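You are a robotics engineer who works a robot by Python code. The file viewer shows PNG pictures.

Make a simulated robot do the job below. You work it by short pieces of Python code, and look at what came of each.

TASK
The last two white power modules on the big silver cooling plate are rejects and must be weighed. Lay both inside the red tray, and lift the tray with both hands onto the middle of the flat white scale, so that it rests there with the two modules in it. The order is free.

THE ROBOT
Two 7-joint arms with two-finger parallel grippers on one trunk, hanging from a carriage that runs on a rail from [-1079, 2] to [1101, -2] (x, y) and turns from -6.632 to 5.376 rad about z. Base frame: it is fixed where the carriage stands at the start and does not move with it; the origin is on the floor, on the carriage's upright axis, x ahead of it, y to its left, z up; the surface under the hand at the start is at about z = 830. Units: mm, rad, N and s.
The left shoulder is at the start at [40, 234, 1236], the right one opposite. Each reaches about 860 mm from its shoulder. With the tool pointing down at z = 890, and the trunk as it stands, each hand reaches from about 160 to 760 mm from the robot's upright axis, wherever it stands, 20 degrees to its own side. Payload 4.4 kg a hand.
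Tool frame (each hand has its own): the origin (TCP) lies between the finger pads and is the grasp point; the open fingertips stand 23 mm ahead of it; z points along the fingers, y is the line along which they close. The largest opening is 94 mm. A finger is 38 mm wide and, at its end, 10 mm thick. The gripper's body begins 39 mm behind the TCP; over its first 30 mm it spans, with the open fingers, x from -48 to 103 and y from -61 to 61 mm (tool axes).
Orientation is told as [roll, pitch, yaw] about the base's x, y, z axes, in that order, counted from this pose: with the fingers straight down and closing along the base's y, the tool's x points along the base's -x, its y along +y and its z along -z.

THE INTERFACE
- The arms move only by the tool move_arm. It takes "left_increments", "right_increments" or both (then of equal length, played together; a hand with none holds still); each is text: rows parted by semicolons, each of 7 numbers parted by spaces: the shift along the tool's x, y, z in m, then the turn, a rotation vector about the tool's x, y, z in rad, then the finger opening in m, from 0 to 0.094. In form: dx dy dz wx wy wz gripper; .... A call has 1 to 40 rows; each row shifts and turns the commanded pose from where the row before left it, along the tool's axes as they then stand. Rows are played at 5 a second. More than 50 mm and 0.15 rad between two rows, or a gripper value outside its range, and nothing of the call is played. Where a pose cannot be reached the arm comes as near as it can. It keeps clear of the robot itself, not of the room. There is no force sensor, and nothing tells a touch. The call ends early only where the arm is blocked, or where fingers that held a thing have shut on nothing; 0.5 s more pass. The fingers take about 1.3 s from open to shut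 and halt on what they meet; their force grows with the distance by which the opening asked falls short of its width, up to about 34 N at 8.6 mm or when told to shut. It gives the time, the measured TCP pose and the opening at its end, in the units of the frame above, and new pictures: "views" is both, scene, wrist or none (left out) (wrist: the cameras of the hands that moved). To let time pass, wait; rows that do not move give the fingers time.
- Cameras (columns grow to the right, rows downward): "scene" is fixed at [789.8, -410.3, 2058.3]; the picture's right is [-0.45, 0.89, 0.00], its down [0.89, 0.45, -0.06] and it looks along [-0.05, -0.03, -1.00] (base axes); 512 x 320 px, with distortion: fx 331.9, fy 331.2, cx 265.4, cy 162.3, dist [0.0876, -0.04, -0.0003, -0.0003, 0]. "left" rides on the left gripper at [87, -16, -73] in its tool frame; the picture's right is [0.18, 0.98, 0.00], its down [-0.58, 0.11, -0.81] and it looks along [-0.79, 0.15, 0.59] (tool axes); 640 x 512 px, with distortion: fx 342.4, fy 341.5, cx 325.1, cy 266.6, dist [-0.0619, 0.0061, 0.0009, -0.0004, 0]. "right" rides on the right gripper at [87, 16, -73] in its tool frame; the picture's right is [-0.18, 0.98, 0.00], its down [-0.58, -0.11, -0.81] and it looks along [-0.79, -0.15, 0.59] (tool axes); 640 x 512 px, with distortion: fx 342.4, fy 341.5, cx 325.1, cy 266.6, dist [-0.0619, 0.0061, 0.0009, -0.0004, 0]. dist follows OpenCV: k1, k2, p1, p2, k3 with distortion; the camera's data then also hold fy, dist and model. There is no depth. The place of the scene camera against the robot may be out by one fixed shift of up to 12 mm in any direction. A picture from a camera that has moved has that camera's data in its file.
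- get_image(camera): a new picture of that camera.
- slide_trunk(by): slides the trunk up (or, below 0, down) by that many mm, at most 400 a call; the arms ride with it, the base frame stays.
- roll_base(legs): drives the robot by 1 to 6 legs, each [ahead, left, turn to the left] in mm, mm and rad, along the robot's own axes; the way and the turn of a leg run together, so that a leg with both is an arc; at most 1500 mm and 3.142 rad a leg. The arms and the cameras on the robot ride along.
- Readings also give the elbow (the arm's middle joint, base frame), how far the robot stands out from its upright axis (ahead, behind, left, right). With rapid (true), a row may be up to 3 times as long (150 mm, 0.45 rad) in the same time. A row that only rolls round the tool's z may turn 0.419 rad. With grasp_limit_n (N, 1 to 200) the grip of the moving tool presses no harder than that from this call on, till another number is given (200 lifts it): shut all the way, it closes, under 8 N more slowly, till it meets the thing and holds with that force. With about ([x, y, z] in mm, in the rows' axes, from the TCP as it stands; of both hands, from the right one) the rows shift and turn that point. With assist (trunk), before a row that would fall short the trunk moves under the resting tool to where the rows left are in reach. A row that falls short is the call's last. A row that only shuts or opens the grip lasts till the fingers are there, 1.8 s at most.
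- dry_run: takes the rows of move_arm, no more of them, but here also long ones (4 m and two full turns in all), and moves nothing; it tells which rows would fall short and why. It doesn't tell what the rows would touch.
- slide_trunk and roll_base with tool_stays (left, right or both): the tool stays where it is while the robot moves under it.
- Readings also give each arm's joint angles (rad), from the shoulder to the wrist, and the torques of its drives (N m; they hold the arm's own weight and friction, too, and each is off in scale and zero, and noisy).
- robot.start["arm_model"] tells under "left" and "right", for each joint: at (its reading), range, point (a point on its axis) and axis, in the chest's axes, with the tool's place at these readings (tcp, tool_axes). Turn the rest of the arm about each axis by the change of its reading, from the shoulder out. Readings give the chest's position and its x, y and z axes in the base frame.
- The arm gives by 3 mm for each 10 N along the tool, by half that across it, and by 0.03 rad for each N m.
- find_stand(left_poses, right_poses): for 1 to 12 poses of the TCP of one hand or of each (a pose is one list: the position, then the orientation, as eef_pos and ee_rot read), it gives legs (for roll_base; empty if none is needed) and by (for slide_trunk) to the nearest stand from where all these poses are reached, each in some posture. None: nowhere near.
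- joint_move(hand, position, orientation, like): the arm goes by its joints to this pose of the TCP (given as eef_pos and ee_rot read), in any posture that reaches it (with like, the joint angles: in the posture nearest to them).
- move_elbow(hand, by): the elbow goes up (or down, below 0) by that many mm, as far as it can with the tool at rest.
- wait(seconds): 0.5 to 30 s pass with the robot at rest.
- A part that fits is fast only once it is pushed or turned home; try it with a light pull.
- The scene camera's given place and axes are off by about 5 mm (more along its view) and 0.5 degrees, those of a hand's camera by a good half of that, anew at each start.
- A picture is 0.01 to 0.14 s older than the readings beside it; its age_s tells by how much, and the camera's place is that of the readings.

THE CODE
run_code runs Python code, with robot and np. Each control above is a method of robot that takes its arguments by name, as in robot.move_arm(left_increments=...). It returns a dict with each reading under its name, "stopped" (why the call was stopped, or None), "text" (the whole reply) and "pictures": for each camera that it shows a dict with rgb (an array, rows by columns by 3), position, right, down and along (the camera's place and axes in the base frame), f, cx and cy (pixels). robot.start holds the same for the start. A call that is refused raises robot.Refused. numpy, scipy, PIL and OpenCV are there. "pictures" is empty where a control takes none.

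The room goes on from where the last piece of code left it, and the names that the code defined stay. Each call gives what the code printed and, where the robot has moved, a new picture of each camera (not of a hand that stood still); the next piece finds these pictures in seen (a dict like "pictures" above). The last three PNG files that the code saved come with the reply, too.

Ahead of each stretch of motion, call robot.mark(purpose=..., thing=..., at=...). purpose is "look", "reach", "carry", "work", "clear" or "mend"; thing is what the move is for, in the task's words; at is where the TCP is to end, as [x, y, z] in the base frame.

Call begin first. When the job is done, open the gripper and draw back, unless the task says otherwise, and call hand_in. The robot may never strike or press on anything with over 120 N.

Request:
begin()

```text
The code runs in /workdir/runs/start0.
time: 0.0
left_eef_pos: [379.6, -23.9, 1221.1]
left_ee_rot: [0.0, 0.0, 0.001]
left_gripper_width: 93.9
left_joint angles: [1.649, 0.211, -1.215, 1.934, 1.784, -1.888, 1.772]
left_joint torques: [14.74, 0.56, 8.12, -3.74, -0.12, -0.03, -0.12]
left_elbow: [406.8, 283.1, 1274.3]
right_eef_pos: [346.3, -384.9, 1236.6]
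right_ee_rot: [-0.003, 0.002, 0.001]
right_gripper_width: 94.0
right_joint angles: [1.559, 1.36, -1.012, 2.19, 1.909, -2.011, 0.906]
right_joint torques: [7.92, -0.35, 5.11, -0.57, -0.1, -0.02, -0.05]
right_elbow: [143.8, -593.7, 1251.7]
trunk travel left (down, up): [-373.0, 397.0]
robot x, y, heading: [-0.7, -2.2, 0.0]
stands out: [475.0, 94.0, 353.0, 671.0]
chest position: [-0.1, 0.6, 1235.1]
chest axes: [[1.0, 0.0, 0.0], [0.0, 1.0, 0.0], [0.0, 0.0, 1.0]]
at 0 s; pictures: scene, right, left
```

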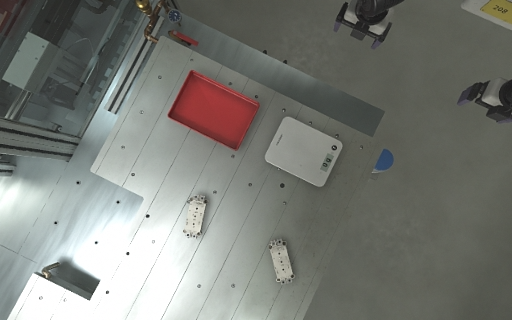

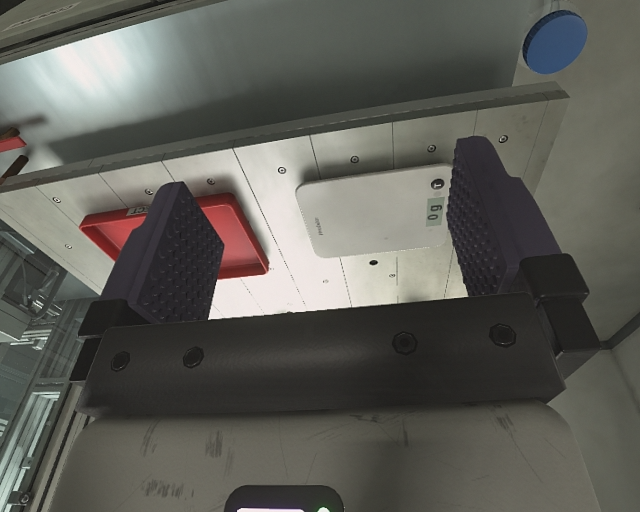

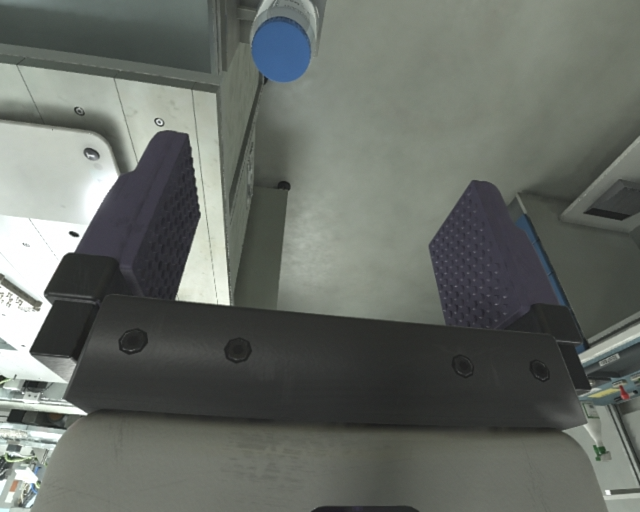

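```python
from PIL import Image
import cv2
print(robot.start.keys())
print(robot.start['text'])
for k,v in robot.start['pictures'].items():
    print(k,{a:b for a,b in v.items() if a!='rgb'})
print(robot.start['arm_model'])
P=robot.start['pictures']
Image.fromarray(P['scene']['rgb']).resize((1536,960),Image.LANCZOS).save('scene.png')
Image.fromarray(P['right']['rgb']).resize((1280,1024),Image.LANCZOS).save('r.png')
Image.fromarray(P['left']['rgb']).resize((1280,1024),Image.LANCZOS).save('l.png')
```

```text
dict_keys(['stopped', 'text', 'time', 'left_eef_pos', 'left_ee_rot', 'left_gripper_width', 'left_joint angles', 'left_joint torques', 'left_elbow', 'right_eef_pos', 'right_ee_rot', 'right_gripper_width', 'right_joint angles', 'right_joint torques', 'right_elbow', 'trunk travel left (down, up)', 'robot x, y, heading', 'stands out', 'chest position', 'chest axes', 'pictures', 'arm_model'])
time: 0.0
left_eef_pos: [379.6, -23.9, 1221.1]
left_ee_rot: [0.0, 0.0, 0.001]
left_gripper_width: 93.9
left_joint angles: [1.649, 0.211, -1.215, 1.934, 1.784, -1.888, 1.772]
left_joint torques: [14.74, 0.56, 8.12, -3.74, -0.12, -0.03, -0.12]
left_elbow: [406.8, 283.1, 1274.3]
right_eef_pos: [346.3, -384.9, 1236.6]
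right_ee_rot: [-0.003, 0.002, 0.001]
right_gripper_width: 94.0
right_joint angles: [1.559, 1.36, -1.012, 2.19, 1.909, -2.011, 0.906]
right_joint torques: [7.92, -0.35, 5.11, -0.57, -0.1, -0.02, -0.05]
right_elbow: [143.8, -593.7, 1251.7]
trunk travel left (down, up): [-373.0, 397.0]
robot x, y, heading: [-0.7, -2.2, 0.0]
stands out: [475.0, 94.0, 353.0, 671.0]
chest position: [-0.1, 0.6, 1235.1]
chest axes: [[1.0, 0.0, 0.0], [0.0, 1.0, 0.0], [0.0, 0.0, 1.0]]
scene {'position': array([ 789.8, -410.3, 2058.3]), 'right': array([-0.4474,  0.8943,  0.    ]), 'down': array([ 0.8926,  0.4466, -0.0611]), 'along': array([-0.0546, -0.0273, -0.9981]), 'f': 331.9, 'cx': 265.4, 'cy': 162.3, 'fy': 331.2, 'dist': array([ 0.0876, -0.04  , -0.0003, -0.0003,  0.    ]), 'model': 'radial', 'age_s': 0.103}
right {'position': array([ 259.4, -367.6, 1312.2]), 'right': array([ 0.1847,  0.9828, -0.0021]), 'down': array([ 0.5813, -0.1075,  0.8066]), 'along': array([ 0.7924, -0.1502, -0.5911]), 'f': 342.4, 'cx': 325.1, 'cy': 266.6, 'fy': 341.5, 'dist': array([-0.0619,  0.0061,  0.0009, -0.0004,  0.    ]), 'model': 'radial', 'age_s': 0.036}
left {'position': array([ 292.7,  -40.2, 1294.3]), 'right': array([-1.832e-01,  9.831e-01,  3.000e-04]), 'down': array([0.5818, 0.1082, 0.8061]), 'along': array([ 0.7924,  0.1479, -0.5918]), 'f': 342.4, 'cx': 325.1, 'cy': 266.6, 'fy': 341.5, 'dist': array([-0.0619,  0.0061,  0.0009, -0.0004,  0.    ]), 'model': 'radial', 'age_s': 0.023}
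{'left': {'at': [1.64934, 0.21066, -1.2144, 1.93417, 1.78373, -1.88827, 1.77168], 'range': [[-1.15192, 2.96706], [-0.40143, 2.56563], [-2.56563, 2.56563], [0.03491, 2.51327], [-2.86234, 2.86234], [-2.00713, 2.00713], [-3.00197, 3.00197]], 'point': [[40.0, 161.4, 0.0], [40.0, 234.4, 0.0], [149.5, 257.8, 8.6], [410.3, 284.0, 40.1], [421.0, 182.9, 78.9], [379.0, -23.1, 148.0], [379.0, -23.1, 93.0]], 'axis': [[0.0, -1.0, 0.0], [-0.0784, 0.0, 0.9969], [-0.9749, -0.209, -0.0767], [0.1462, -0.3411, -0.9286], [0.1895, 0.9309, -0.3121], [-0.9799, 0.1995, 0.0], [0.0, -0.0001, 1.0]], 'slides': [False, False, False, False, False, False, False], 'tcp': [379.0, -23.1, -14.0], 'tool_axes': [[-1.0, 0.0, 0.0], [0.0, 1.0, 0.0001], [0.0, 0.0001, -1.0]]}, 'right': {'at': [1.55928, 1.36014, -1.01177, 2.19109, 1.90956, -2.0101, 0.90635], 'range': [[-1.15192, 2.96706], [-0.40143, 2.56563], [-2.56563, 2.56563], [0.03491, 2.51327], [-2.86234, 2.86234], [-2.00713, 2.00713], [-3.00197, 3.00197]], 'point': [[40.0, -161.4, 0.0], [40.0, -234.3, 0.0], [63.5, -344.2, -0.2], [144.4, -595.0, 15.4], [223.0, -542.5, 69.1], [346.5, -384.7, 163.2], [346.5, -384.7, 108.2]], 'axis': [[0.0, -1.0, 0.0], [-0.0114, 0.0, -0.9999], [0.2091, -0.9779, -0.0024], [-0.5089, -0.1109, 0.8536], [0.558, 0.7126, 0.4252], [0.7873, -0.6165, 0.0], [0.0, 0.0, -1.0]], 'slides': [False, False, False, False, False, False, False], 'tcp': [346.5, -384.7, 1.2], 'tool_axes': [[-1.0, -0.0001, 0.0], [-0.0001, 1.0, 0.0], [0.0, 0.0, -1.0]]}}
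at 0 s; pictures: scene.png, r.png, l.png
```

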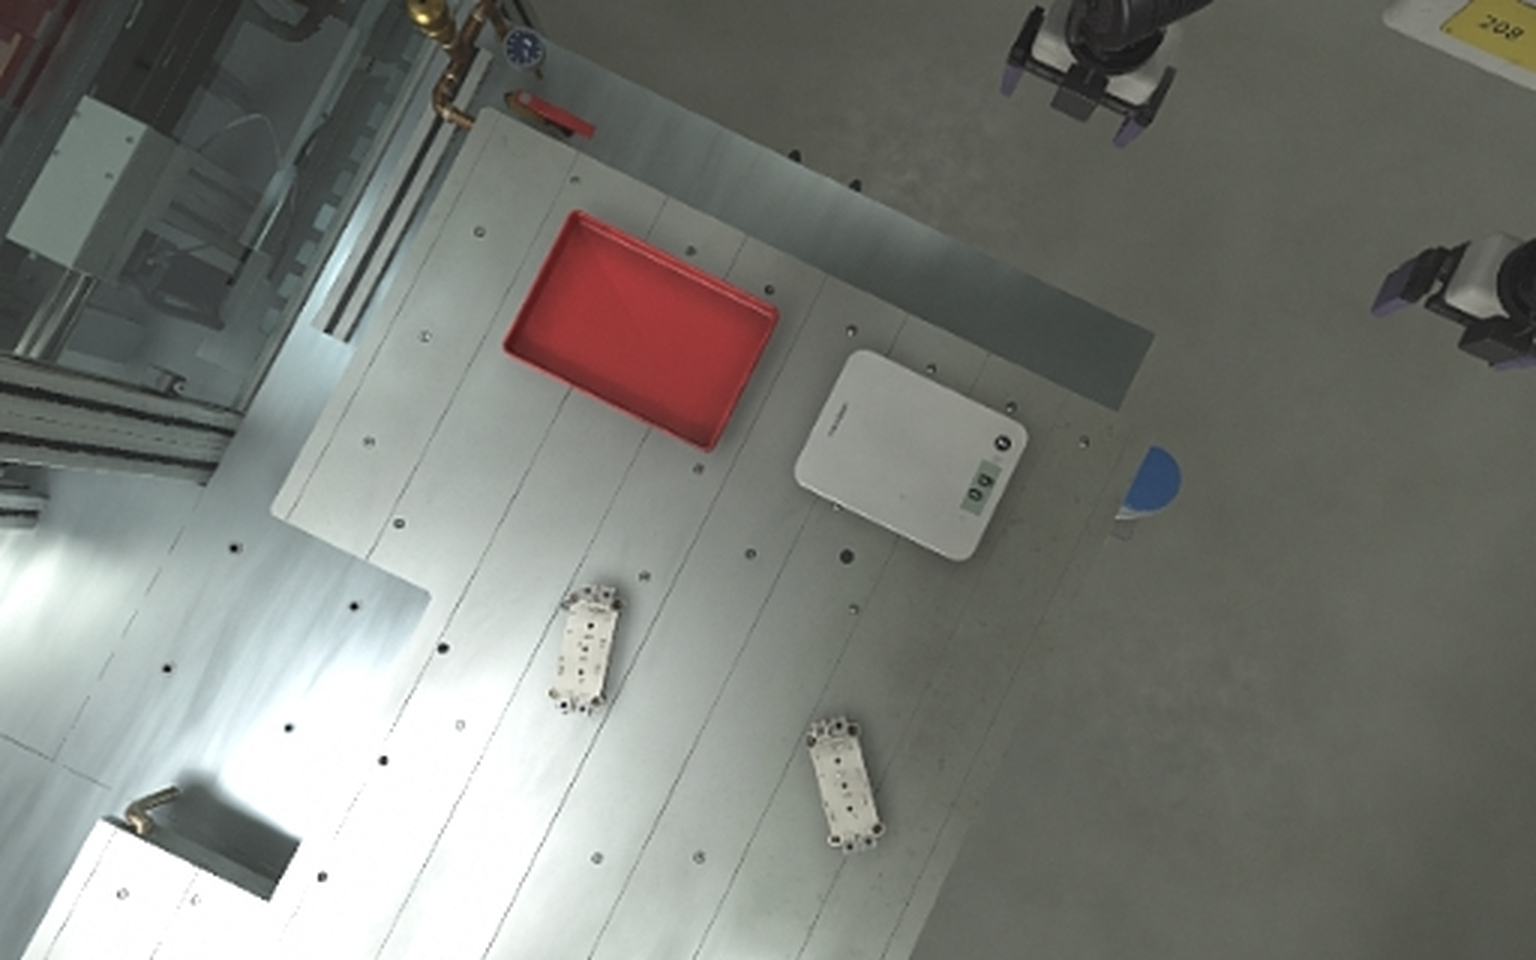

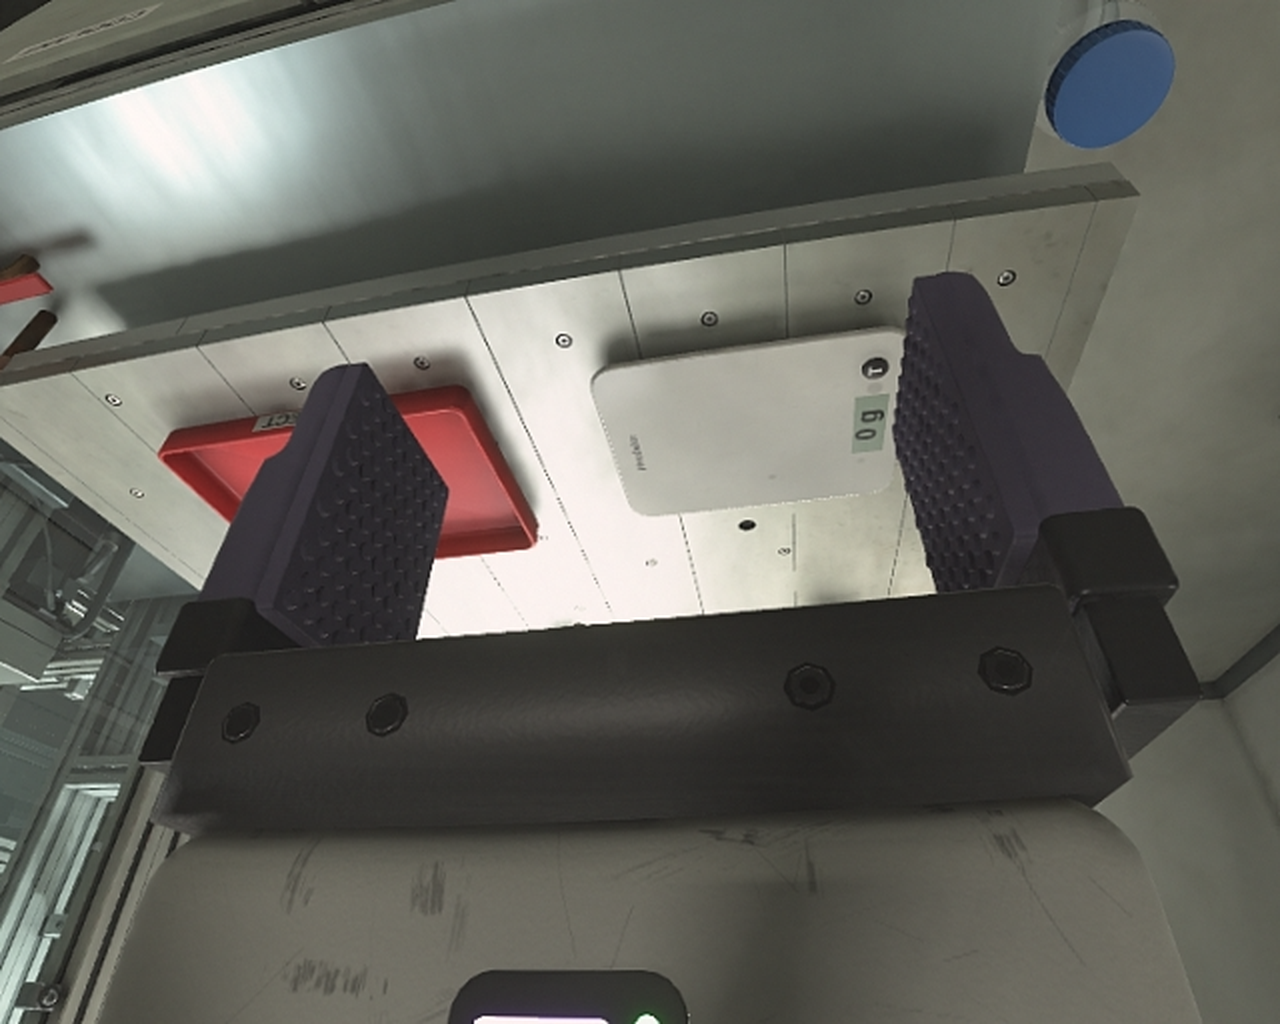

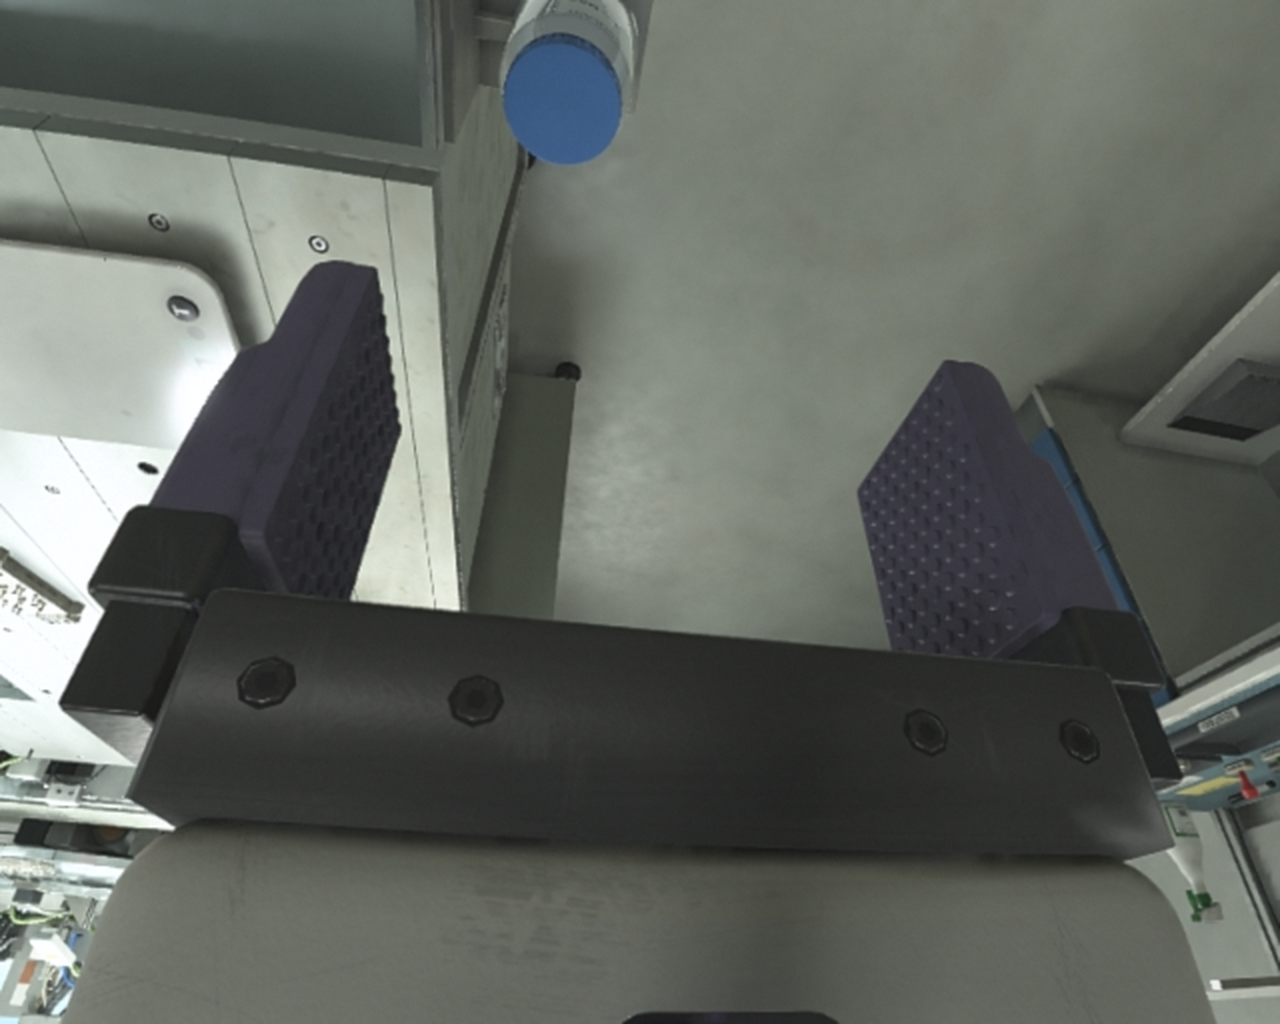

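```python
from scipy.spatial.transform import Rotation as Rot
np.set_printoptions(precision=2,suppress=True,linewidth=160)
def Kd(c):
    return np.array([[c['f'],0,c['cx']],[0,c['fy'],c['cy']],[0,0,1.]]),np.array(c['dist'],float)
def Rc(c): return np.array([c['right'],c['down'],c['along']]).T
def ray(c,u,v):
    K,d=Kd(c)
    p=cv2.undistortPointsIter(np.array([[[u,v]]],float),K,d,None,None,(3,100,1e-9))[0,0]
    r=Rc(c)@np.array([p[0],p[1],1]); return np.array(c['position'],float),r/np.linalg.norm(r)
def onz(c,u,v,z):
    o,r=ray(c,u,v); return o+r*(z-o[2])/r[2]
def proj(c,X):
    K,d=Kd(c); X=np.atleast_2d(np.array(X,float))
    Y=(np.linalg.inv(Rc(c))@(X-c['position']).T).T
    return cv2.projectPoints(Y,np.zeros(3),np.zeros(3),K,d)[0][:,0]
def tri(obs):
    A=np.zeros((3,3));b=np.zeros(3);rs=[]
    for c,u,v in obs:
        o,r=ray(c,u,v);M=np.eye(3)-np.outer(r,r);A+=M;b+=M@o;rs.append((o,M))
    X=np.linalg.solve(A,b)
    return X,[round(float(np.linalg.norm(M@(X-o))),1) for o,M in rs]
def crop(c,x0,y0,x1,y1,s,name,step=10,gamma=1):
    im=c['rgb'] if isinstance(c,dict) else c
    a=im[y0:y1,x0:x1]
    if gamma!=1: a=(255*(a/255.)**gamma)
    a=np.clip(cv2.resize(a.astype(np.float32),None,fx=s,fy=s,interpolation=cv2.INTER_CUBIC),0,255).astype(np.uint8).copy()
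    for x in range((x0//step+1)*step,x1,step):
        X=int((x-x0+0.5)*s); cv2.line(a,(X,0),(X,8),(255,255,0),1); cv2.putText(a,str(x),(X-12,20),0,0.38,(255,255,0),1)
    for y in range((y0//step+1)*step,y1,step):
        Y=int((y-y0+0.5)*s); cv2.line(a,(0,Y),(8,Y),(255,255,0),1); cv2.putText(a,str(y),(10,Y+4),0,0.38,(255,255,0),1)
    Image.fromarray(a).save(name)
def avg(cam,n=8):
    L=[robot.get_image(camera=cam)['pictures'][cam] for i in range(n)]
    c=dict(L[0]); c['rgb']=np.mean([l['rgb'].astype(np.float32) for l in L],0).round().astype(np.uint8); return c
S0=avg('scene');R0=avg('right',3);L0=avg('left',3)
s3=lambda x,y:((x+.5)/3-.5,(y+.5)/3-.5)
s2=lambda x,y:((x+.5)/2-.5,(y+.5)/2-.5)
pts={'screwA':[(S0,*s3(1084,441)),(R0,*s2(1006,277)),(L0,*s2(318,243))],
'screwB':[(S0,*s3(1011,407)),(R0,*s2(863,296)),(L0,*s2(159,222))],
'screwC':[(S0,*s3(931,369)),(R0,*s2(709,318))],
'screwD':[(S0,*s3(852,330)),(R0,*s2(563,340))],
'screwE':[(S0,*s3(769,290)),(R0,*s2(421,362))],
'hole':[(S0,*s3(846,556)),(R0,*s2(747,524)),(L0,*s2(148,467))],
'tare':[(S0,*s3(1003,443)),(R0,*s2(875,368)),(L0,*s2(182,307))],
'trayc1':[(S0,*s3(577,211)),(R0,*s2(162,455))],
'trayc3':[(S0,*s3(711,450)),(R0,*s2(537,546))],
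'cap':[(R0,*s2(1116,88)),(L0,*s2(563,103))],
'platecorner':[(R0,*s2(1139,194)),(L0,*s2(433,184))],
}
for k,o in pts.items(): print(k,*tri(o))
crop(S0,150,55,360,200,6,'a.png')
crop(S0,165,180,315,300,8,'b.png')
```

```text
screwA [ 536.34 -186.2   933.92] [10.2, 7.6, 4.4]
screwB [ 536.46 -275.33  933.68] [9.7, 7.3, 4.0]
screwC [ 538.3  -373.74  933.8 ] [8.0, 8.0]
screwD [ 537.12 -473.13  935.56] [7.4, 7.4]
screwE [ 537.11 -577.28  934.72] [6.7, 6.7]
hole [ 769.63 -367.44  930.53] [10.5, 6.8, 5.4]
tare [ 580.75 -268.62  952.74] [10.3, 7.5, 4.9]
trayc1 [ 559.89 -801.03  962.51] [5.0, 5.0]
trayc3 [ 732.35 -552.28  959.96] [8.1, 8.1]
cap [505.87 -65.14 761.54] [3.0, 3.0]
platecorner [ 494.2  -123.68  926.31] [2.8, 2.8]
at 0 s; pictures: a.png, b.png
```

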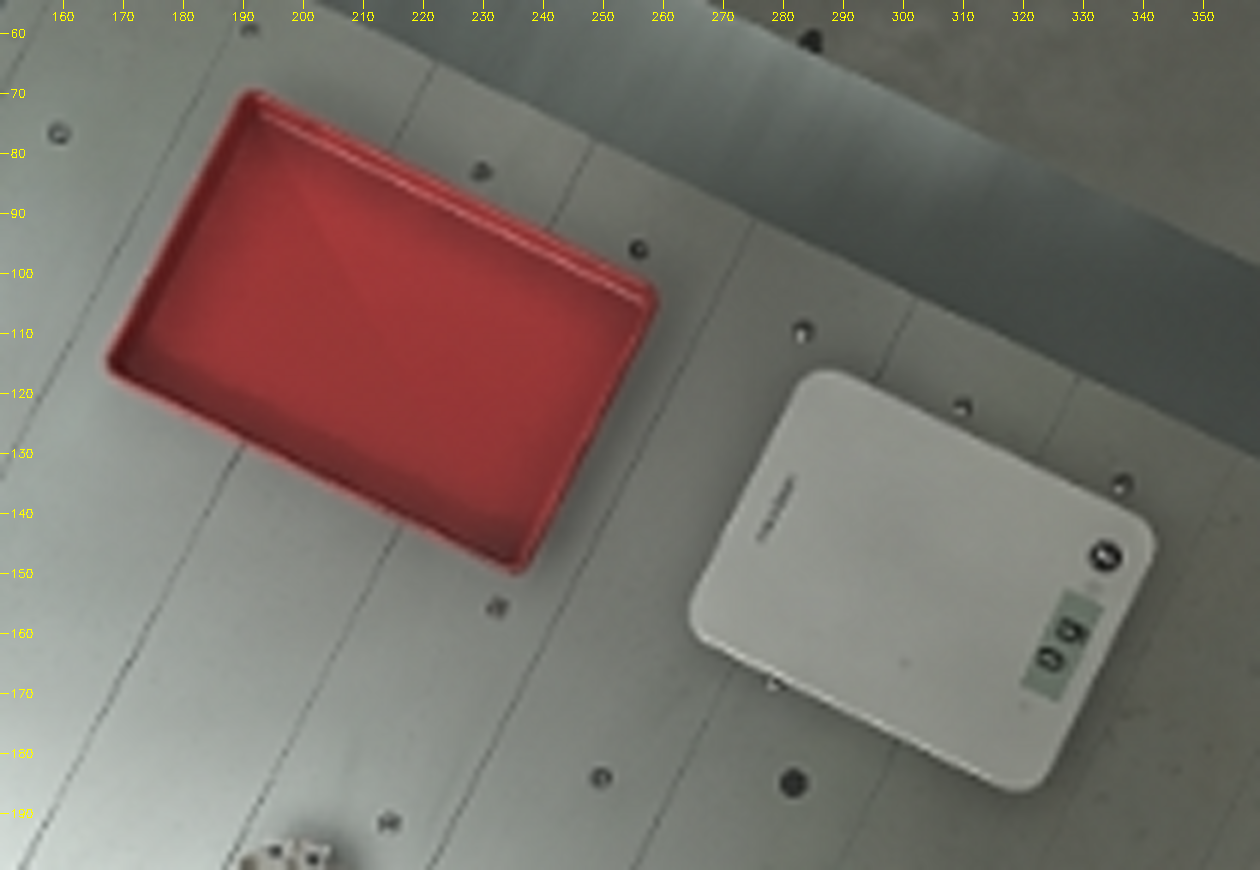

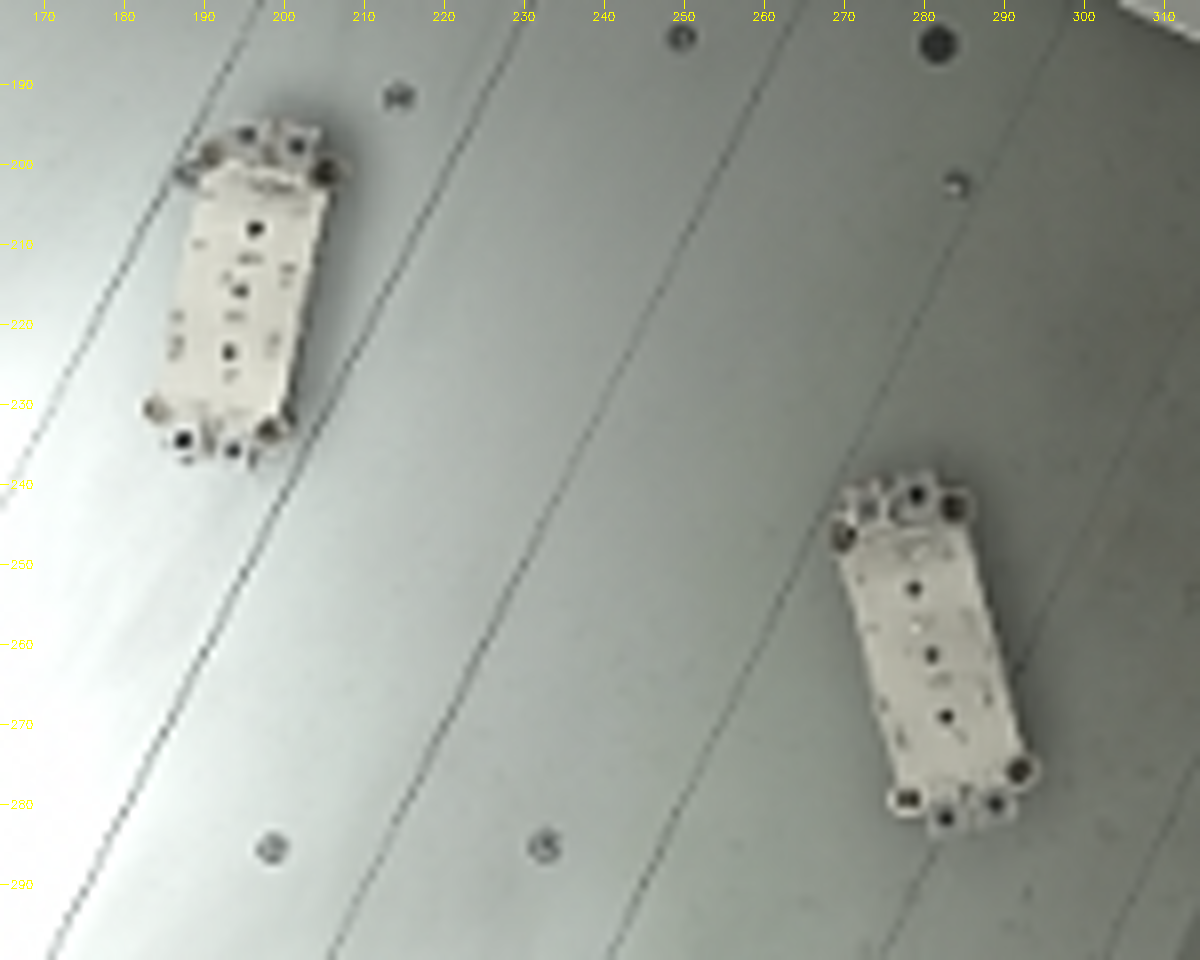

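```python
crop(R0,70,170,290,295,6,'a.png')
crop(R0,280,130,520,290,5,'b.png')
crop(L0,0,90,180,330,5,'c.png')
```

```text
at 0 s; pictures: a.png, b.png, c.png
```

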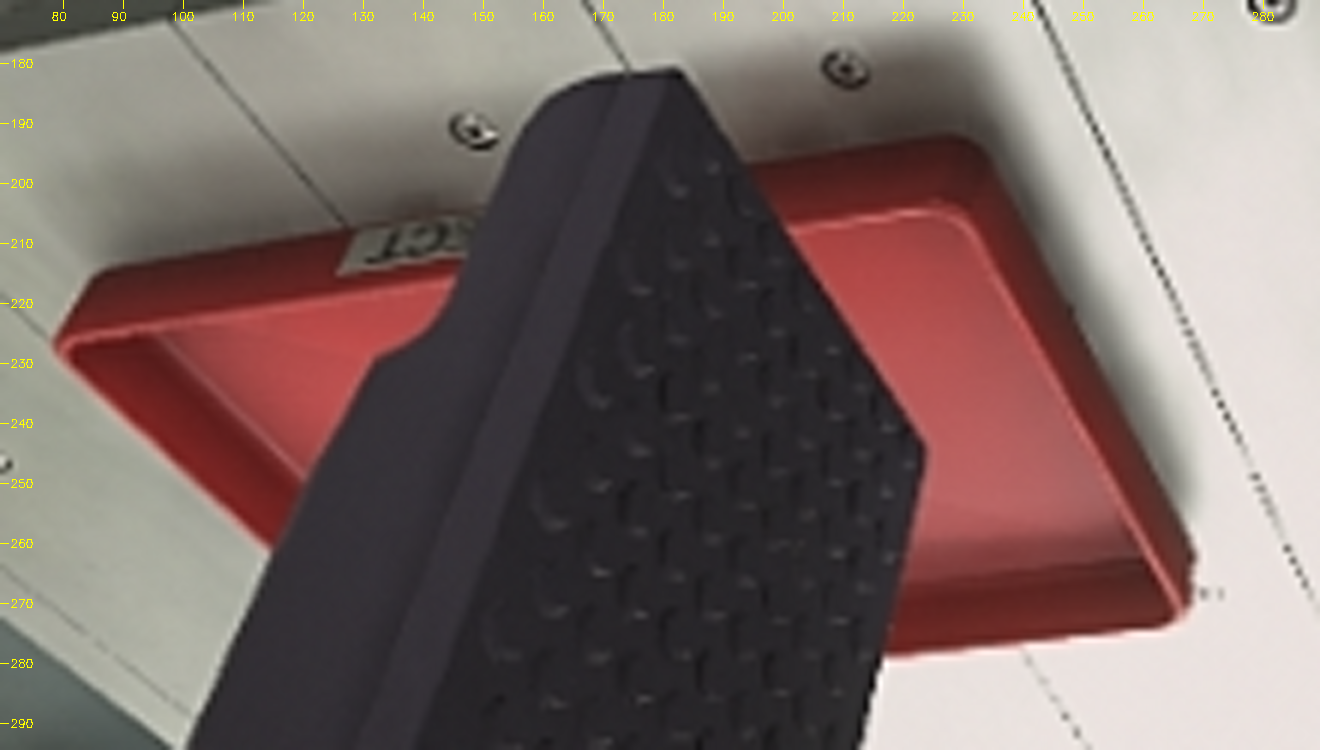

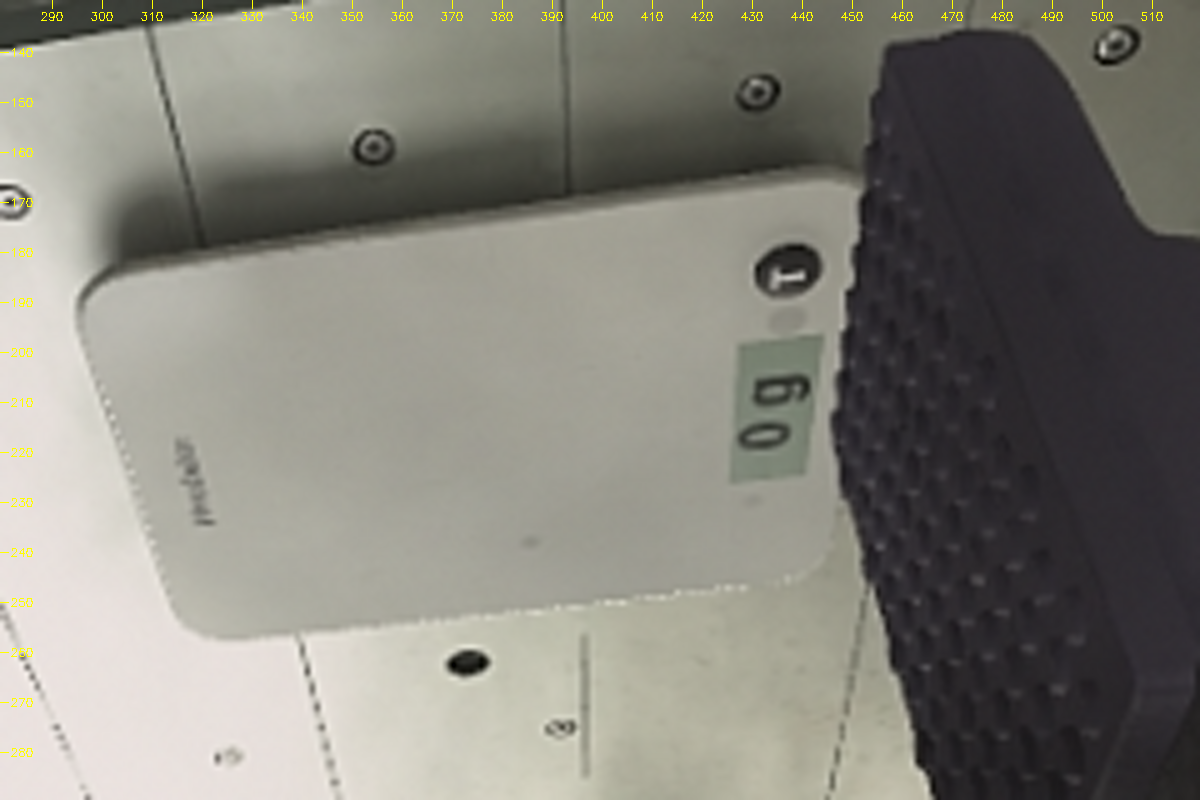

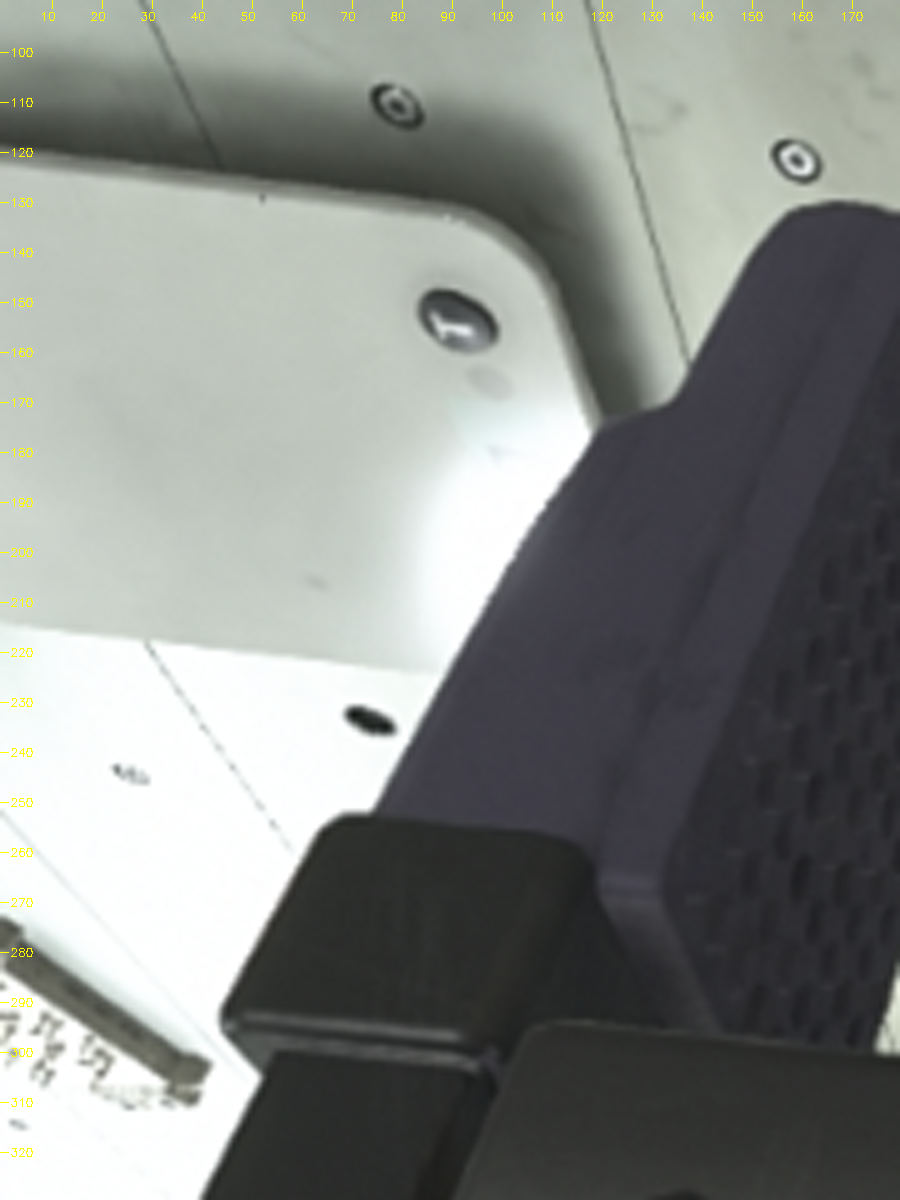

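```python
from scipy.optimize import least_squares
def cp(x0,y0,s): return lambda x,y:((x+.5)/s-.5+x0,(y+.5)/s-.5+y0)
sa=cp(150,55,6); sb=cp(165,180,8); ra=cp(70,170,6); rb=cp(280,130,5); lc=cp(0,90,5)
VIEW={'S0':(S0,'scene'),'R0':(R0,'right'),'L0':(L0,'left')}
OBS={
'pA':{'S0':s3(1084,441),'R0':rb(1116,45),'L0':lc(796,161)},
'pB':{'S0':sa(1122,486),'R0':rb(758,92),'L0':lc(397,106)},
'pC':{'S0':sa(962,408),'R0':rb(373,147)},
'pD':{'S0':sa(803,331),'R0':rb(9,201)},
'pE':{'S0':sa(638,249),'R0':ra(845,69)},
'pF':{'S0':sa(482,172),'R0':ra(473,130)},
'pG':{'S0':s3(575,180),'R0':s2(113,400)},
'pH':{'S0':sa(58,133),'R0':s2(137,493)},
'phole':{'S0':sa(793,782),'R0':rb(467,662),'L0':lc(370,720)},
'pI':{'S0':sa(601,777),'R0':rb(228,756)},
'pJ':{'S0':sb(957,185),'R0':rb(561,727),'L0':lc(130,773)},
'T':{'S0':sa(1105,556),'R0':rb(788,272),'L0':lc(458,323)},
'smudge':{'S0':sa(904,662),'R0':rb(530,542),'L0':lc(316,582)},
'dot':{'S0':sa(1094,587),'R0':rb(787,320),'L0':lc(490,383)},
}
def corr(c,p):
    c=dict(c); R=Rc(c); U,_,Vt=np.linalg.svd(R); R=U@Vt
    c['position']=np.array(c['position'])+R@p[:3]
    R=R@Rot.from_rotvec(p[3:6]).as_matrix()
    c['right'],c['down'],c['along']=R.T
    return c
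def bundle(verbose=True):
    global CAL,PZ,XYZ,CV
    names=list(OBS); vn=list(VIEW); cams=['scene','right','left']
    X0=[tri([(VIEW[v][0],*uv) for v,uv in OBS[n].items()])[0] for n in names]
    x0=np.r_[np.zeros(18),930,np.zeros(6*len(vn)),np.ravel(X0)]
    def un(x):
        cal={k:x[6*i:6*i+6] for i,k in enumerate(cams)}
        pv=x[19:19+6*len(vn)].reshape(-1,6)
        cv={v:corr(VIEW[v][0],cal[VIEW[v][1]]+pv[i]) for i,v in enumerate(vn)}
        return cal,x[18],pv,cv,x[19+6*len(vn):].reshape(-1,3)
    def res(x):
        cal,pz,pv,cv,X=un(x); r=[]
        r+=list(cal['scene']/[7,7,9,.006,.006,.006])
        for k in cams[1:]: r+=list(cal[k]/[2,2,2.5,.004,.004,.004])
        r+=list((pv/[.5,.5,.5,.0012,.0012,.0012]).ravel())
        for i,n in enumerate(names):
            if n[0]=='p': r.append((X[i,2]-pz)/.4)
        for v in vn:
            idx=[i for i,n in enumerate(names) if v in OBS[n]]
            if idx: r+=list(((proj(cv[v],X[idx])-[OBS[names[i]][v] for i in idx])/(.25 if v[0]=='S' else .4)).ravel())
        return np.array(r)
    s=least_squares(res,x0,x_scale='jac',loss='soft_l1',f_scale=2)
    CAL,PZ,pv,CV,X=un(s.x); XYZ=dict(zip(names,X))
    sd=np.sqrt(np.diag(np.linalg.inv(s.jac.T@s.jac)))
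    if verbose:
        print('cost',s.cost,'PZ',PZ,'+-',sd[18])
        for k in cams: print(k,CAL[k][:3],CAL[k][3:]*1000)
        for n in names: print(n,XYZ[n],{v:round(float(np.linalg.norm(proj(CV[v],XYZ[n])[0]-uv)),1) for v,uv in OBS[n].items()})
bundle()
S=CV['S0']
for n,p in dict(m1a=(211,155),m1b=(325,171),m1c=(268,430),m1d=(154,410),m1e1=(275,120),m1e2=(205,462),m1m=(240,290),m2a=(843,537),m2b=(953,508),m2c=(1019,770),m2d=(907,799),m2m=(932,655),m2e1=(887,477),m2e2=(973,828)).items():
    print(n,onz(S,*sb(*p),PZ+14))
```

```text
cost 429.44654738607704 PZ 927.0407799284553 +- 3.8005754806853314
scene [-9.47 -0.63  6.14] [ 3.88 -6.15  8.05]
right [ 0.36 -0.61  0.65] [ 1.45 -1.02 -1.24]
left [ 0.3   0.7  -1.25] [-4.74  2.96 -2.74]
pA [ 541.67 -191.55  927.11] {'S0': 0.2, 'R0': 0.2, 'L0': 0.1}
pB [ 541.53 -281.97  927.07] {'S0': 0.3, 'R0': 0.2, 'L0': 0.3}
pC [ 541.5  -382.21  927.  ] {'S0': 0.1, 'R0': 0.1}
pD [ 541.01 -482.74  926.97] {'S0': 0.1, 'R0': 0.1}
pE [ 540.33 -588.05  927.06] {'S0': 0.0, 'R0': 0.0}
pF [ 539.68 -687.89  927.06] {'S0': 0.0, 'R0': 0.0}
pG [ 524.92 -842.57  927.06] {'S0': 0.1, 'R0': 0.1}
pH [ 626.95 -913.03  927.04] {'S0': 0.1, 'R0': 0.1}
phole [ 775.86 -374.46  926.95] {'S0': 0.2, 'R0': 0.4, 'L0': 0.6}
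pI [ 820.36 -473.73  927.04] {'S0': 0.1, 'R0': 0.1}
pJ [ 821.75 -343.68  927.08] {'S0': 1.2, 'R0': 1.2, 'L0': 75.8}
T [ 586.74 -275.01  946.82] {'S0': 0.2, 'R0': 0.1, 'L0': 0.1}
smudge [ 689.1 -349.3  945.5] {'S0': 0.2, 'R0': 0.2, 'L0': 0.4}
dot [ 605.25 -273.49  946.12] {'S0': 0.2, 'R0': 0.3, 'L0': 0.2}
m1a [ 949.82 -626.13  941.04]
m1b [ 935.12 -580.81  941.04]
m1c [1039.59 -553.61  941.04]
m1d [1052.64 -599.27  941.04]
m1e1 [ 925.38 -608.98  941.04]
m1e2 [1062.26 -570.84  941.04]
m1m [ 993.95 -590.02  941.04]
m2a [ 974.7  -322.1   941.04]
m2b [ 944.24 -286.72  941.04]
m2c [1026.06 -217.45  941.04]
m2d [1056.49 -253.22  941.04]
m2m [1000.92 -268.85  941.04]
m2e1 [ 945.01 -316.48  941.04]
m2e2 [1054.8  -224.32  941.04]
at 0 s; pictures: none, as the robot has not moved
```

```python
OBS['pI']['L0']=OBS['pJ'].pop('L0'); bundle(); S=CV['S0']; R=CV['R0']
for z in (955,960,965):
    print(z)
    for n,ps,pr in [('c1',(246,90),(55,345)),('c2',(660,292),(962,212)),('c3',(522,576),(1182,622)),('c4',(106,370),None)]:
        print(' ',n,onz(S,*sa(*ps),z),None if pr is None else onz(R,*ra(*pr),z))
print('bottom',[onz(R,*ra(*p),PZ) for p in [(110,268),(750,162),(940,134),(995,165),(1192,540)]])
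print('scale',[onz(S,*sa(*p),946) for p in [(850,373),(1130,505),(1154,567),(1054,771),(998,787),(712,647),(692,600),(796,388)]])
AM=robot.start['arm_model']
R_DOWN=np.diag([-1.,1,-1])
def Rt(rpy): return Rot.from_euler('xyz',rpy).as_matrix()@R_DOWN
def rpy_of(R): return Rot.from_matrix(R@R_DOWN.T).as_euler('xyz')
def fk(h,q):
    m=AM[h]; R=np.eye(3); t=np.zeros(3); P=[]
    for i in range(7):
        a=np.array(m['axis'][i]); a=a/np.linalg.norm(a); p=np.array(m['point'][i])
        P.append(R@p+t)
        Ri=cv2.Rodrigues(a*(q[i]-m['at'][i]))[0]
        t=t+R@(p-Ri@p); R=R@Ri
    return R@np.array(m['tcp'])+t,R@np.array(m['tool_axes']).T,np.array(P)
for h in ('left','right'): print(fk(h,np.zeros(7)))
```

```text
cost 6.201394248657166 PZ 928.7722605064786 +- 3.6780193816955515
scene [-8.06 -2.18  5.69] [ 2.94 -5.96  5.47]
right [ 0.15 -0.73 -0.55] [ 0.09  1.   -2.46]
left [0.21 0.91 0.21] [-3.58  0.61 -2.39]
pA [ 540.3  -191.22  928.93] {'S0': 0.2, 'R0': 0.1, 'L0': 0.2}
pB [ 540.33 -281.37  928.79] {'S0': 0.3, 'R0': 0.2, 'L0': 0.3}
pC [ 540.5  -381.49  928.74] {'S0': 0.1, 'R0': 0.1}
pD [ 540.28 -481.87  928.7 ] {'S0': 0.1, 'R0': 0.1}
pE [ 539.89 -587.02  928.78] {'S0': 0.1, 'R0': 0.1}
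pF [ 539.52 -686.71  928.78] {'S0': 0.0, 'R0': 0.0}
pG [ 525.19 -841.17  928.78] {'S0': 0.1, 'R0': 0.1}
pH [ 627.29 -911.33  928.77] {'S0': 0.1, 'R0': 0.1}
phole [ 773.91 -373.55  928.69] {'S0': 0.1, 'R0': 0.0, 'L0': 0.1}
pI [ 819.2  -472.36  928.84] {'S0': 0.1, 'R0': 0.1, 'L0': 0.1}
pJ [ 823.68 -340.23  928.69] {'S0': 0.1, 'R0': 0.2}
T [ 585.27 -274.39  948.56] {'S0': 0.1, 'R0': 0.1, 'L0': 0.1}
smudge [ 687.34 -348.47  947.22] {'S0': 0.1, 'R0': 0.1, 'L0': 0.1}
dot [ 603.67 -272.87  947.9 ] {'S0': 0.1, 'R0': 0.2, 'L0': 0.1}
955
  c1 [ 562.63 -818.41  955.  ] [ 564.25 -819.08  955.  ]
  c2 [ 561.92 -561.5   955.  ] [ 566.39 -563.52  955.  ]
  c3 [ 738.38 -559.43  955.  ] [ 738.27 -565.61  955.  ]
  c4 [ 737.58 -816.53  955.  ] None
960
  c1 [ 563.67 -816.59  960.  ] [ 559.97 -812.75  960.  ]
  c2 [ 562.97 -560.85  960.  ] [ 562.08 -560.77  960.  ]
  c3 [ 738.62 -558.79  960.  ] [ 731.55 -562.83  960.  ]
  c4 [ 737.82 -814.72  960.  ] None
965
  c1 [ 564.71 -814.77  965.  ] [ 555.69 -806.42  965.  ]
  c2 [ 564.01 -560.2   965.  ] [ 557.76 -558.02  965.  ]
  c3 [ 738.86 -558.15  965.  ] [ 724.83 -560.05  965.  ]
  c4 [ 738.07 -812.91  965.  ] None
bottom [array([ 563.25, -813.82,  928.77]), array([ 562.85, -623.53,  928.77]), array([ 563.38, -572.86,  928.77]), array([ 575.51, -563.44,  928.77]), array([ 731.93, -563.16,  928.77])]
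scale [array([ 554.25, -446.74,  946.  ]), array([ 552.78, -274.48,  946.  ]), array([ 578.26, -247.64,  946.  ]), array([ 704.87, -248.07,  946.  ]), array([ 726.51, -271.82,  946.  ]), array([ 726.73, -447.9 ,  946.  ]), array([ 708.05, -469.55,  946.  ]), array([ 575.18, -470.14,  946.  ])]
(array([  39.82,  234.2 , -861.95]), array([[-1.,  0., -0.],
       [ 0.,  1., -0.],
       [ 0., -0., -1.]]), array([[  40.  ,  161.4 ,    0.  ],
       [  40.  ,  234.4 ,    0.  ],
       [  39.98,  234.32, -112.3 ],
       [  71.19,  234.35, -374.45],
       [  39.83,  234.32, -478.65],
       [  39.84,  234.24, -699.95],
       [  39.84,  234.23, -754.95]]))
(array([  40.01, -234.21, -862.  ]), array([[-1.,  0.,  0.],
       [ 0.,  1.,  0.],
       [-0.,  0., -1.]]), array([[  40.  , -161.4 ,    0.  ],
       [  40.  , -234.3 ,    0.  ],
       [  40.08, -234.3 , -112.38],
       [  71.33, -234.26, -374.52],
       [  40.02, -234.28, -478.62],
       [  39.99, -234.21, -700.  ],
       [  40.  , -234.21, -755.  ]]))
at 0 s; pictures: none, as the robot has not moved
```

```python
def Rz(a): return Rot.from_euler('z',a).as_matrix()
def ik(h,pos,rpy,stand,q0,zc=1235):
    X,th=stand; Rb=Rz(th); p=Rb.T@(np.array(pos,float)-[X,0,zc]); Rg=Rb.T@Rt(rpy)
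    lo,hi=np.array(AM[h]['range']).T
    def f(q):
        t,R_,P=fk(h,q); return np.r_[(t-p),200*Rot.from_matrix(R_@Rg.T).as_rotvec(),1.0*(q-q0)]
    s=least_squares(f,np.clip(q0,lo+.02,hi-.02),bounds=(lo+.01,hi-.01))
    t,R_,P=fk(h,s.x)
    return s.x,round(float(np.linalg.norm(s.fun[:6])),1),Rb@P[3]+[X,0,zc]
d=np.radians
for X in (520,600):
    q=np.array(AM['right']['at']); print(X)
    for pos,y in [((993,-589,1060),15.5),((993,-589,956),15.5),((650,-736,1030),0),((650,-736,959),0),((1000,-268,1040),40),((1000,-268,956),40),((650,-640,959),0)]:
        q,e,el=ik('right',pos,[0,0,d(y)],(X,0),q); print(pos,q,e,el)
for st in [(560,-58),(600,-55),(600,-60),(570,-52)]:
    print(st)
    for h,seq in [('right',[((650,-815,1010),0),((650,-815,958),0),((513,-373,980),-90)]),('left',[((650,-562,1010),0),((650,-562,958),0),((767,-373,980),-90)])]:
        q=np.array(AM[h]['at'])
        for pos,y in seq:
            q,e,el=ik(h,pos,[0,0,d(y)],(st[0],d(st[1])),q); print(' ',h,pos,q,e,el)
print(robot.find_stand(left_poses=[[650,-562,958,0,0,0],[650,-562,1010,0,0,0],[767,-373,980,0,0,-1.571]],right_poses=[[650,-815,958,0,0,0],[650,-815,1010,0,0,0],[513,-373,980,0,0,-1.571]])['text'])
print('shelf',onz(CV['L0'],*s2(1037,385),0),onz(CV['L0'],*s2(1120,437),0),onz(CV['L0'],*s2(1120,437),800))
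print('lever',tri([(S,*s3(593,131)),(R,*s2(50,285))]))
print('label thing',[onz(S,*s3(1385,18),z) for z in (0,800,1300,1500)])
```

```text
520
(993, -589, 1060) [ 1.28  1.36 -1.25  1.48  1.51 -1.6  -0.16] 0.0 [ 666.17 -594.17 1213.49]
(993, -589, 956) [ 1.12  1.32 -1.32  1.42  1.49 -1.36 -0.17] 0.0 [ 673.59 -589.44 1187.96]
(650, -736, 1030) [ 1.24  2.15 -1.6   1.69  1.72 -1.24 -0.48] 0.0 [ 390.08 -564.64 1291.95]
(650, -736, 959) [ 1.27  2.08 -1.8   1.65  1.69 -1.07 -0.48] 0.0 [ 409.4  -576.36 1274.43]
(1000, -268, 1040) [ 1.6   0.96 -1.71  1.96  1.54 -1.46  0.3 ] 0.0 [ 799.59 -523.83 1238.13]
(1000, -268, 956) [ 1.46  0.93 -1.77  1.91  1.41 -1.32  0.31] 0.0 [ 805.6  -516.92 1202.64]
(650, -640, 959) [ 1.37  2.19 -1.85  2.01  1.49 -1.12 -0.18] 0.0 [ 369.11 -556.53 1266.07]
600
(993, -589, 1060) [ 1.27  1.58 -1.31  1.74  1.57 -1.53 -0.11] 0.0 [ 666.91 -609.15 1235.12]
(993, -589, 956) [ 1.12  1.53 -1.44  1.68  1.52 -1.26 -0.11] 0.0 [ 682.61 -607.36 1219.16]
(650, -736, 1030) [ 1.28  2.31 -1.68  1.73  1.73 -1.22 -0.62] 0.0 [ 418.62 -531.19 1298.91]
(650, -736, 959) [ 1.34  2.25 -1.88  1.68  1.67 -1.07 -0.61] 0.0 [ 432.49 -545.27 1273.41]
(1000, -268, 1040) [ 1.62  1.09 -1.74  2.24  1.51 -1.46  0.46] 0.0 [ 841.5  -551.5  1239.79]
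(1000, -268, 956) [ 1.47  1.05 -1.82  2.19  1.32 -1.32  0.47] 0.0 [ 849.53 -544.87 1205.29]
(650, -640, 959) [ 1.35  2.38 -1.9   2.04  1.49 -1.07 -0.35] 0.0 [ 393.32 -514.26 1279.8 ]
(560, -58)
  right (650, -815, 1010) [ 1.47  0.26 -1.41  0.18  1.42 -1.47 -1.09] 7.2 [ 523.08 -505.   1201.5 ]
  right (650, -815, 958) [ 1.39  0.25 -1.37  0.18  1.39 -1.39 -1.09] 12.3 [ 522.37 -501.58 1174.31]
  right (513, -373, 980) [ 1.33  1.1  -1.69  2.5   1.27 -1.47  1.99] 11.7 [ 213.98 -490.02 1183.48]
  left (650, -562, 1010) [ 1.43 -0.37 -1.54  0.81  1.41 -1.54  2.2 ] 0.0 [ 816.05 -280.67 1187.26]
  left (650, -562, 958) [ 1.34 -0.39 -1.57  0.75  1.36 -1.47  2.17] 0.6 [ 806.58 -276.51 1157.95]
  left (767, -373, 980) [ 1.44  0.26 -1.69  1.85  1.41 -1.46  1.05] 0.0 [1031.   -184.45 1183.08]
(600, -55)
  right (650, -815, 1010) [ 1.43  0.56 -1.41  0.61  1.43 -1.52 -0.92] 0.0 [ 477.99 -537.63 1192.77]
  right (650, -815, 958) [ 1.36  0.51 -1.41  0.51  1.43 -1.44 -0.97] 0.0 [ 494.31 -531.5  1168.  ]
  right (513, -373, 980) [ 1.76  1.24 -2.22  2.5   1.33 -1.26  1.87] 33.8 [ 230.36 -484.78 1244.32]
  left (650, -562, 1010) [ 1.43 -0.39 -1.57  0.94  1.42 -1.45  2.3 ] 28.8 [ 863.95 -267.84 1187.65]
  left (650, -562, 958) [ 1.32 -0.39 -1.57  0.91  1.32 -1.41  2.27] 31.6 [ 859.68 -261.75 1150.67]
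  left (767, -373, 980) [ 1.44  0.12 -1.7   1.8   1.41 -1.46  1.09] 0.0 [1038.69 -195.72 1183.17]
(600, -60)
  right (650, -815, 1010) [ 1.47  0.27 -1.44  0.19  1.45 -1.49 -1.13] 2.3 [ 539.22 -505.6  1201.19]
  right (650, -815, 958) [ 1.39  0.27 -1.41  0.18  1.42 -1.4  -1.14] 7.4 [ 539.96 -501.68 1174.01]
  right (513, -373, 980) [ 1.54  1.17 -1.95  2.5   1.3  -1.35  1.88] 19.4 [ 214.73 -468.07 1219.09]
  left (650, -562, 1010) [ 1.44 -0.39 -1.57  0.83  1.44 -1.51  2.28] 3.9 [ 839.81 -290.19 1190.69]
  left (650, -562, 958) [ 1.33 -0.39 -1.57  0.81  1.35 -1.46  2.26] 7.2 [ 836.51 -284.47 1155.66]
  left (767, -373, 980) [ 1.44  0.21 -1.7   1.87  1.4  -1.46  1.15] 0.0 [1049.21 -212.85 1182.57]
(570, -52)
  right (650, -815, 1010) [ 1.43  0.59 -1.41  0.62  1.43 -1.52 -0.88] 0.0 [ 466.87 -544.82 1192.47]
  right (650, -815, 958) [ 1.35  0.54 -1.41  0.52  1.43 -1.44 -0.93] 0.0 [ 482.31 -538.39 1167.76]
  right (513, -373, 980) [ 1.74  1.19 -2.19  2.5   1.33 -1.26  1.98] 33.1 [ 242.61 -512.13 1244.11]
  left (650, -562, 1010) [ 1.43 -0.39 -1.57  0.93  1.42 -1.44  2.24] 30.8 [ 847.62 -253.69 1187.86]
  left (650, -562, 958) [ 1.32 -0.39 -1.57  0.91  1.32 -1.4   2.22] 33.6 [ 843.09 -247.88 1151.07]
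  left (767, -373, 980) [ 1.44  0.12 -1.7   1.76  1.42 -1.46  0.99] 0.0 [1020.54 -170.67 1183.42]
legs: None
by: None
shelf [1232.28 1124.41    0.  ] [1351.32 1474.79    0.  ] [697.75 539.07 800.  ]
lever (array([ 451.31, -867.15,  873.96]), [2.1, 2.1])
label thing [array([-719.99,  163.21,    0.  ]), array([-131.07,  -63.57,  800.  ]), array([ 237.01, -205.3 , 1300.  ]), array([ 384.25, -261.99, 1500.  ])]
at 0 s; pictures: scene
```

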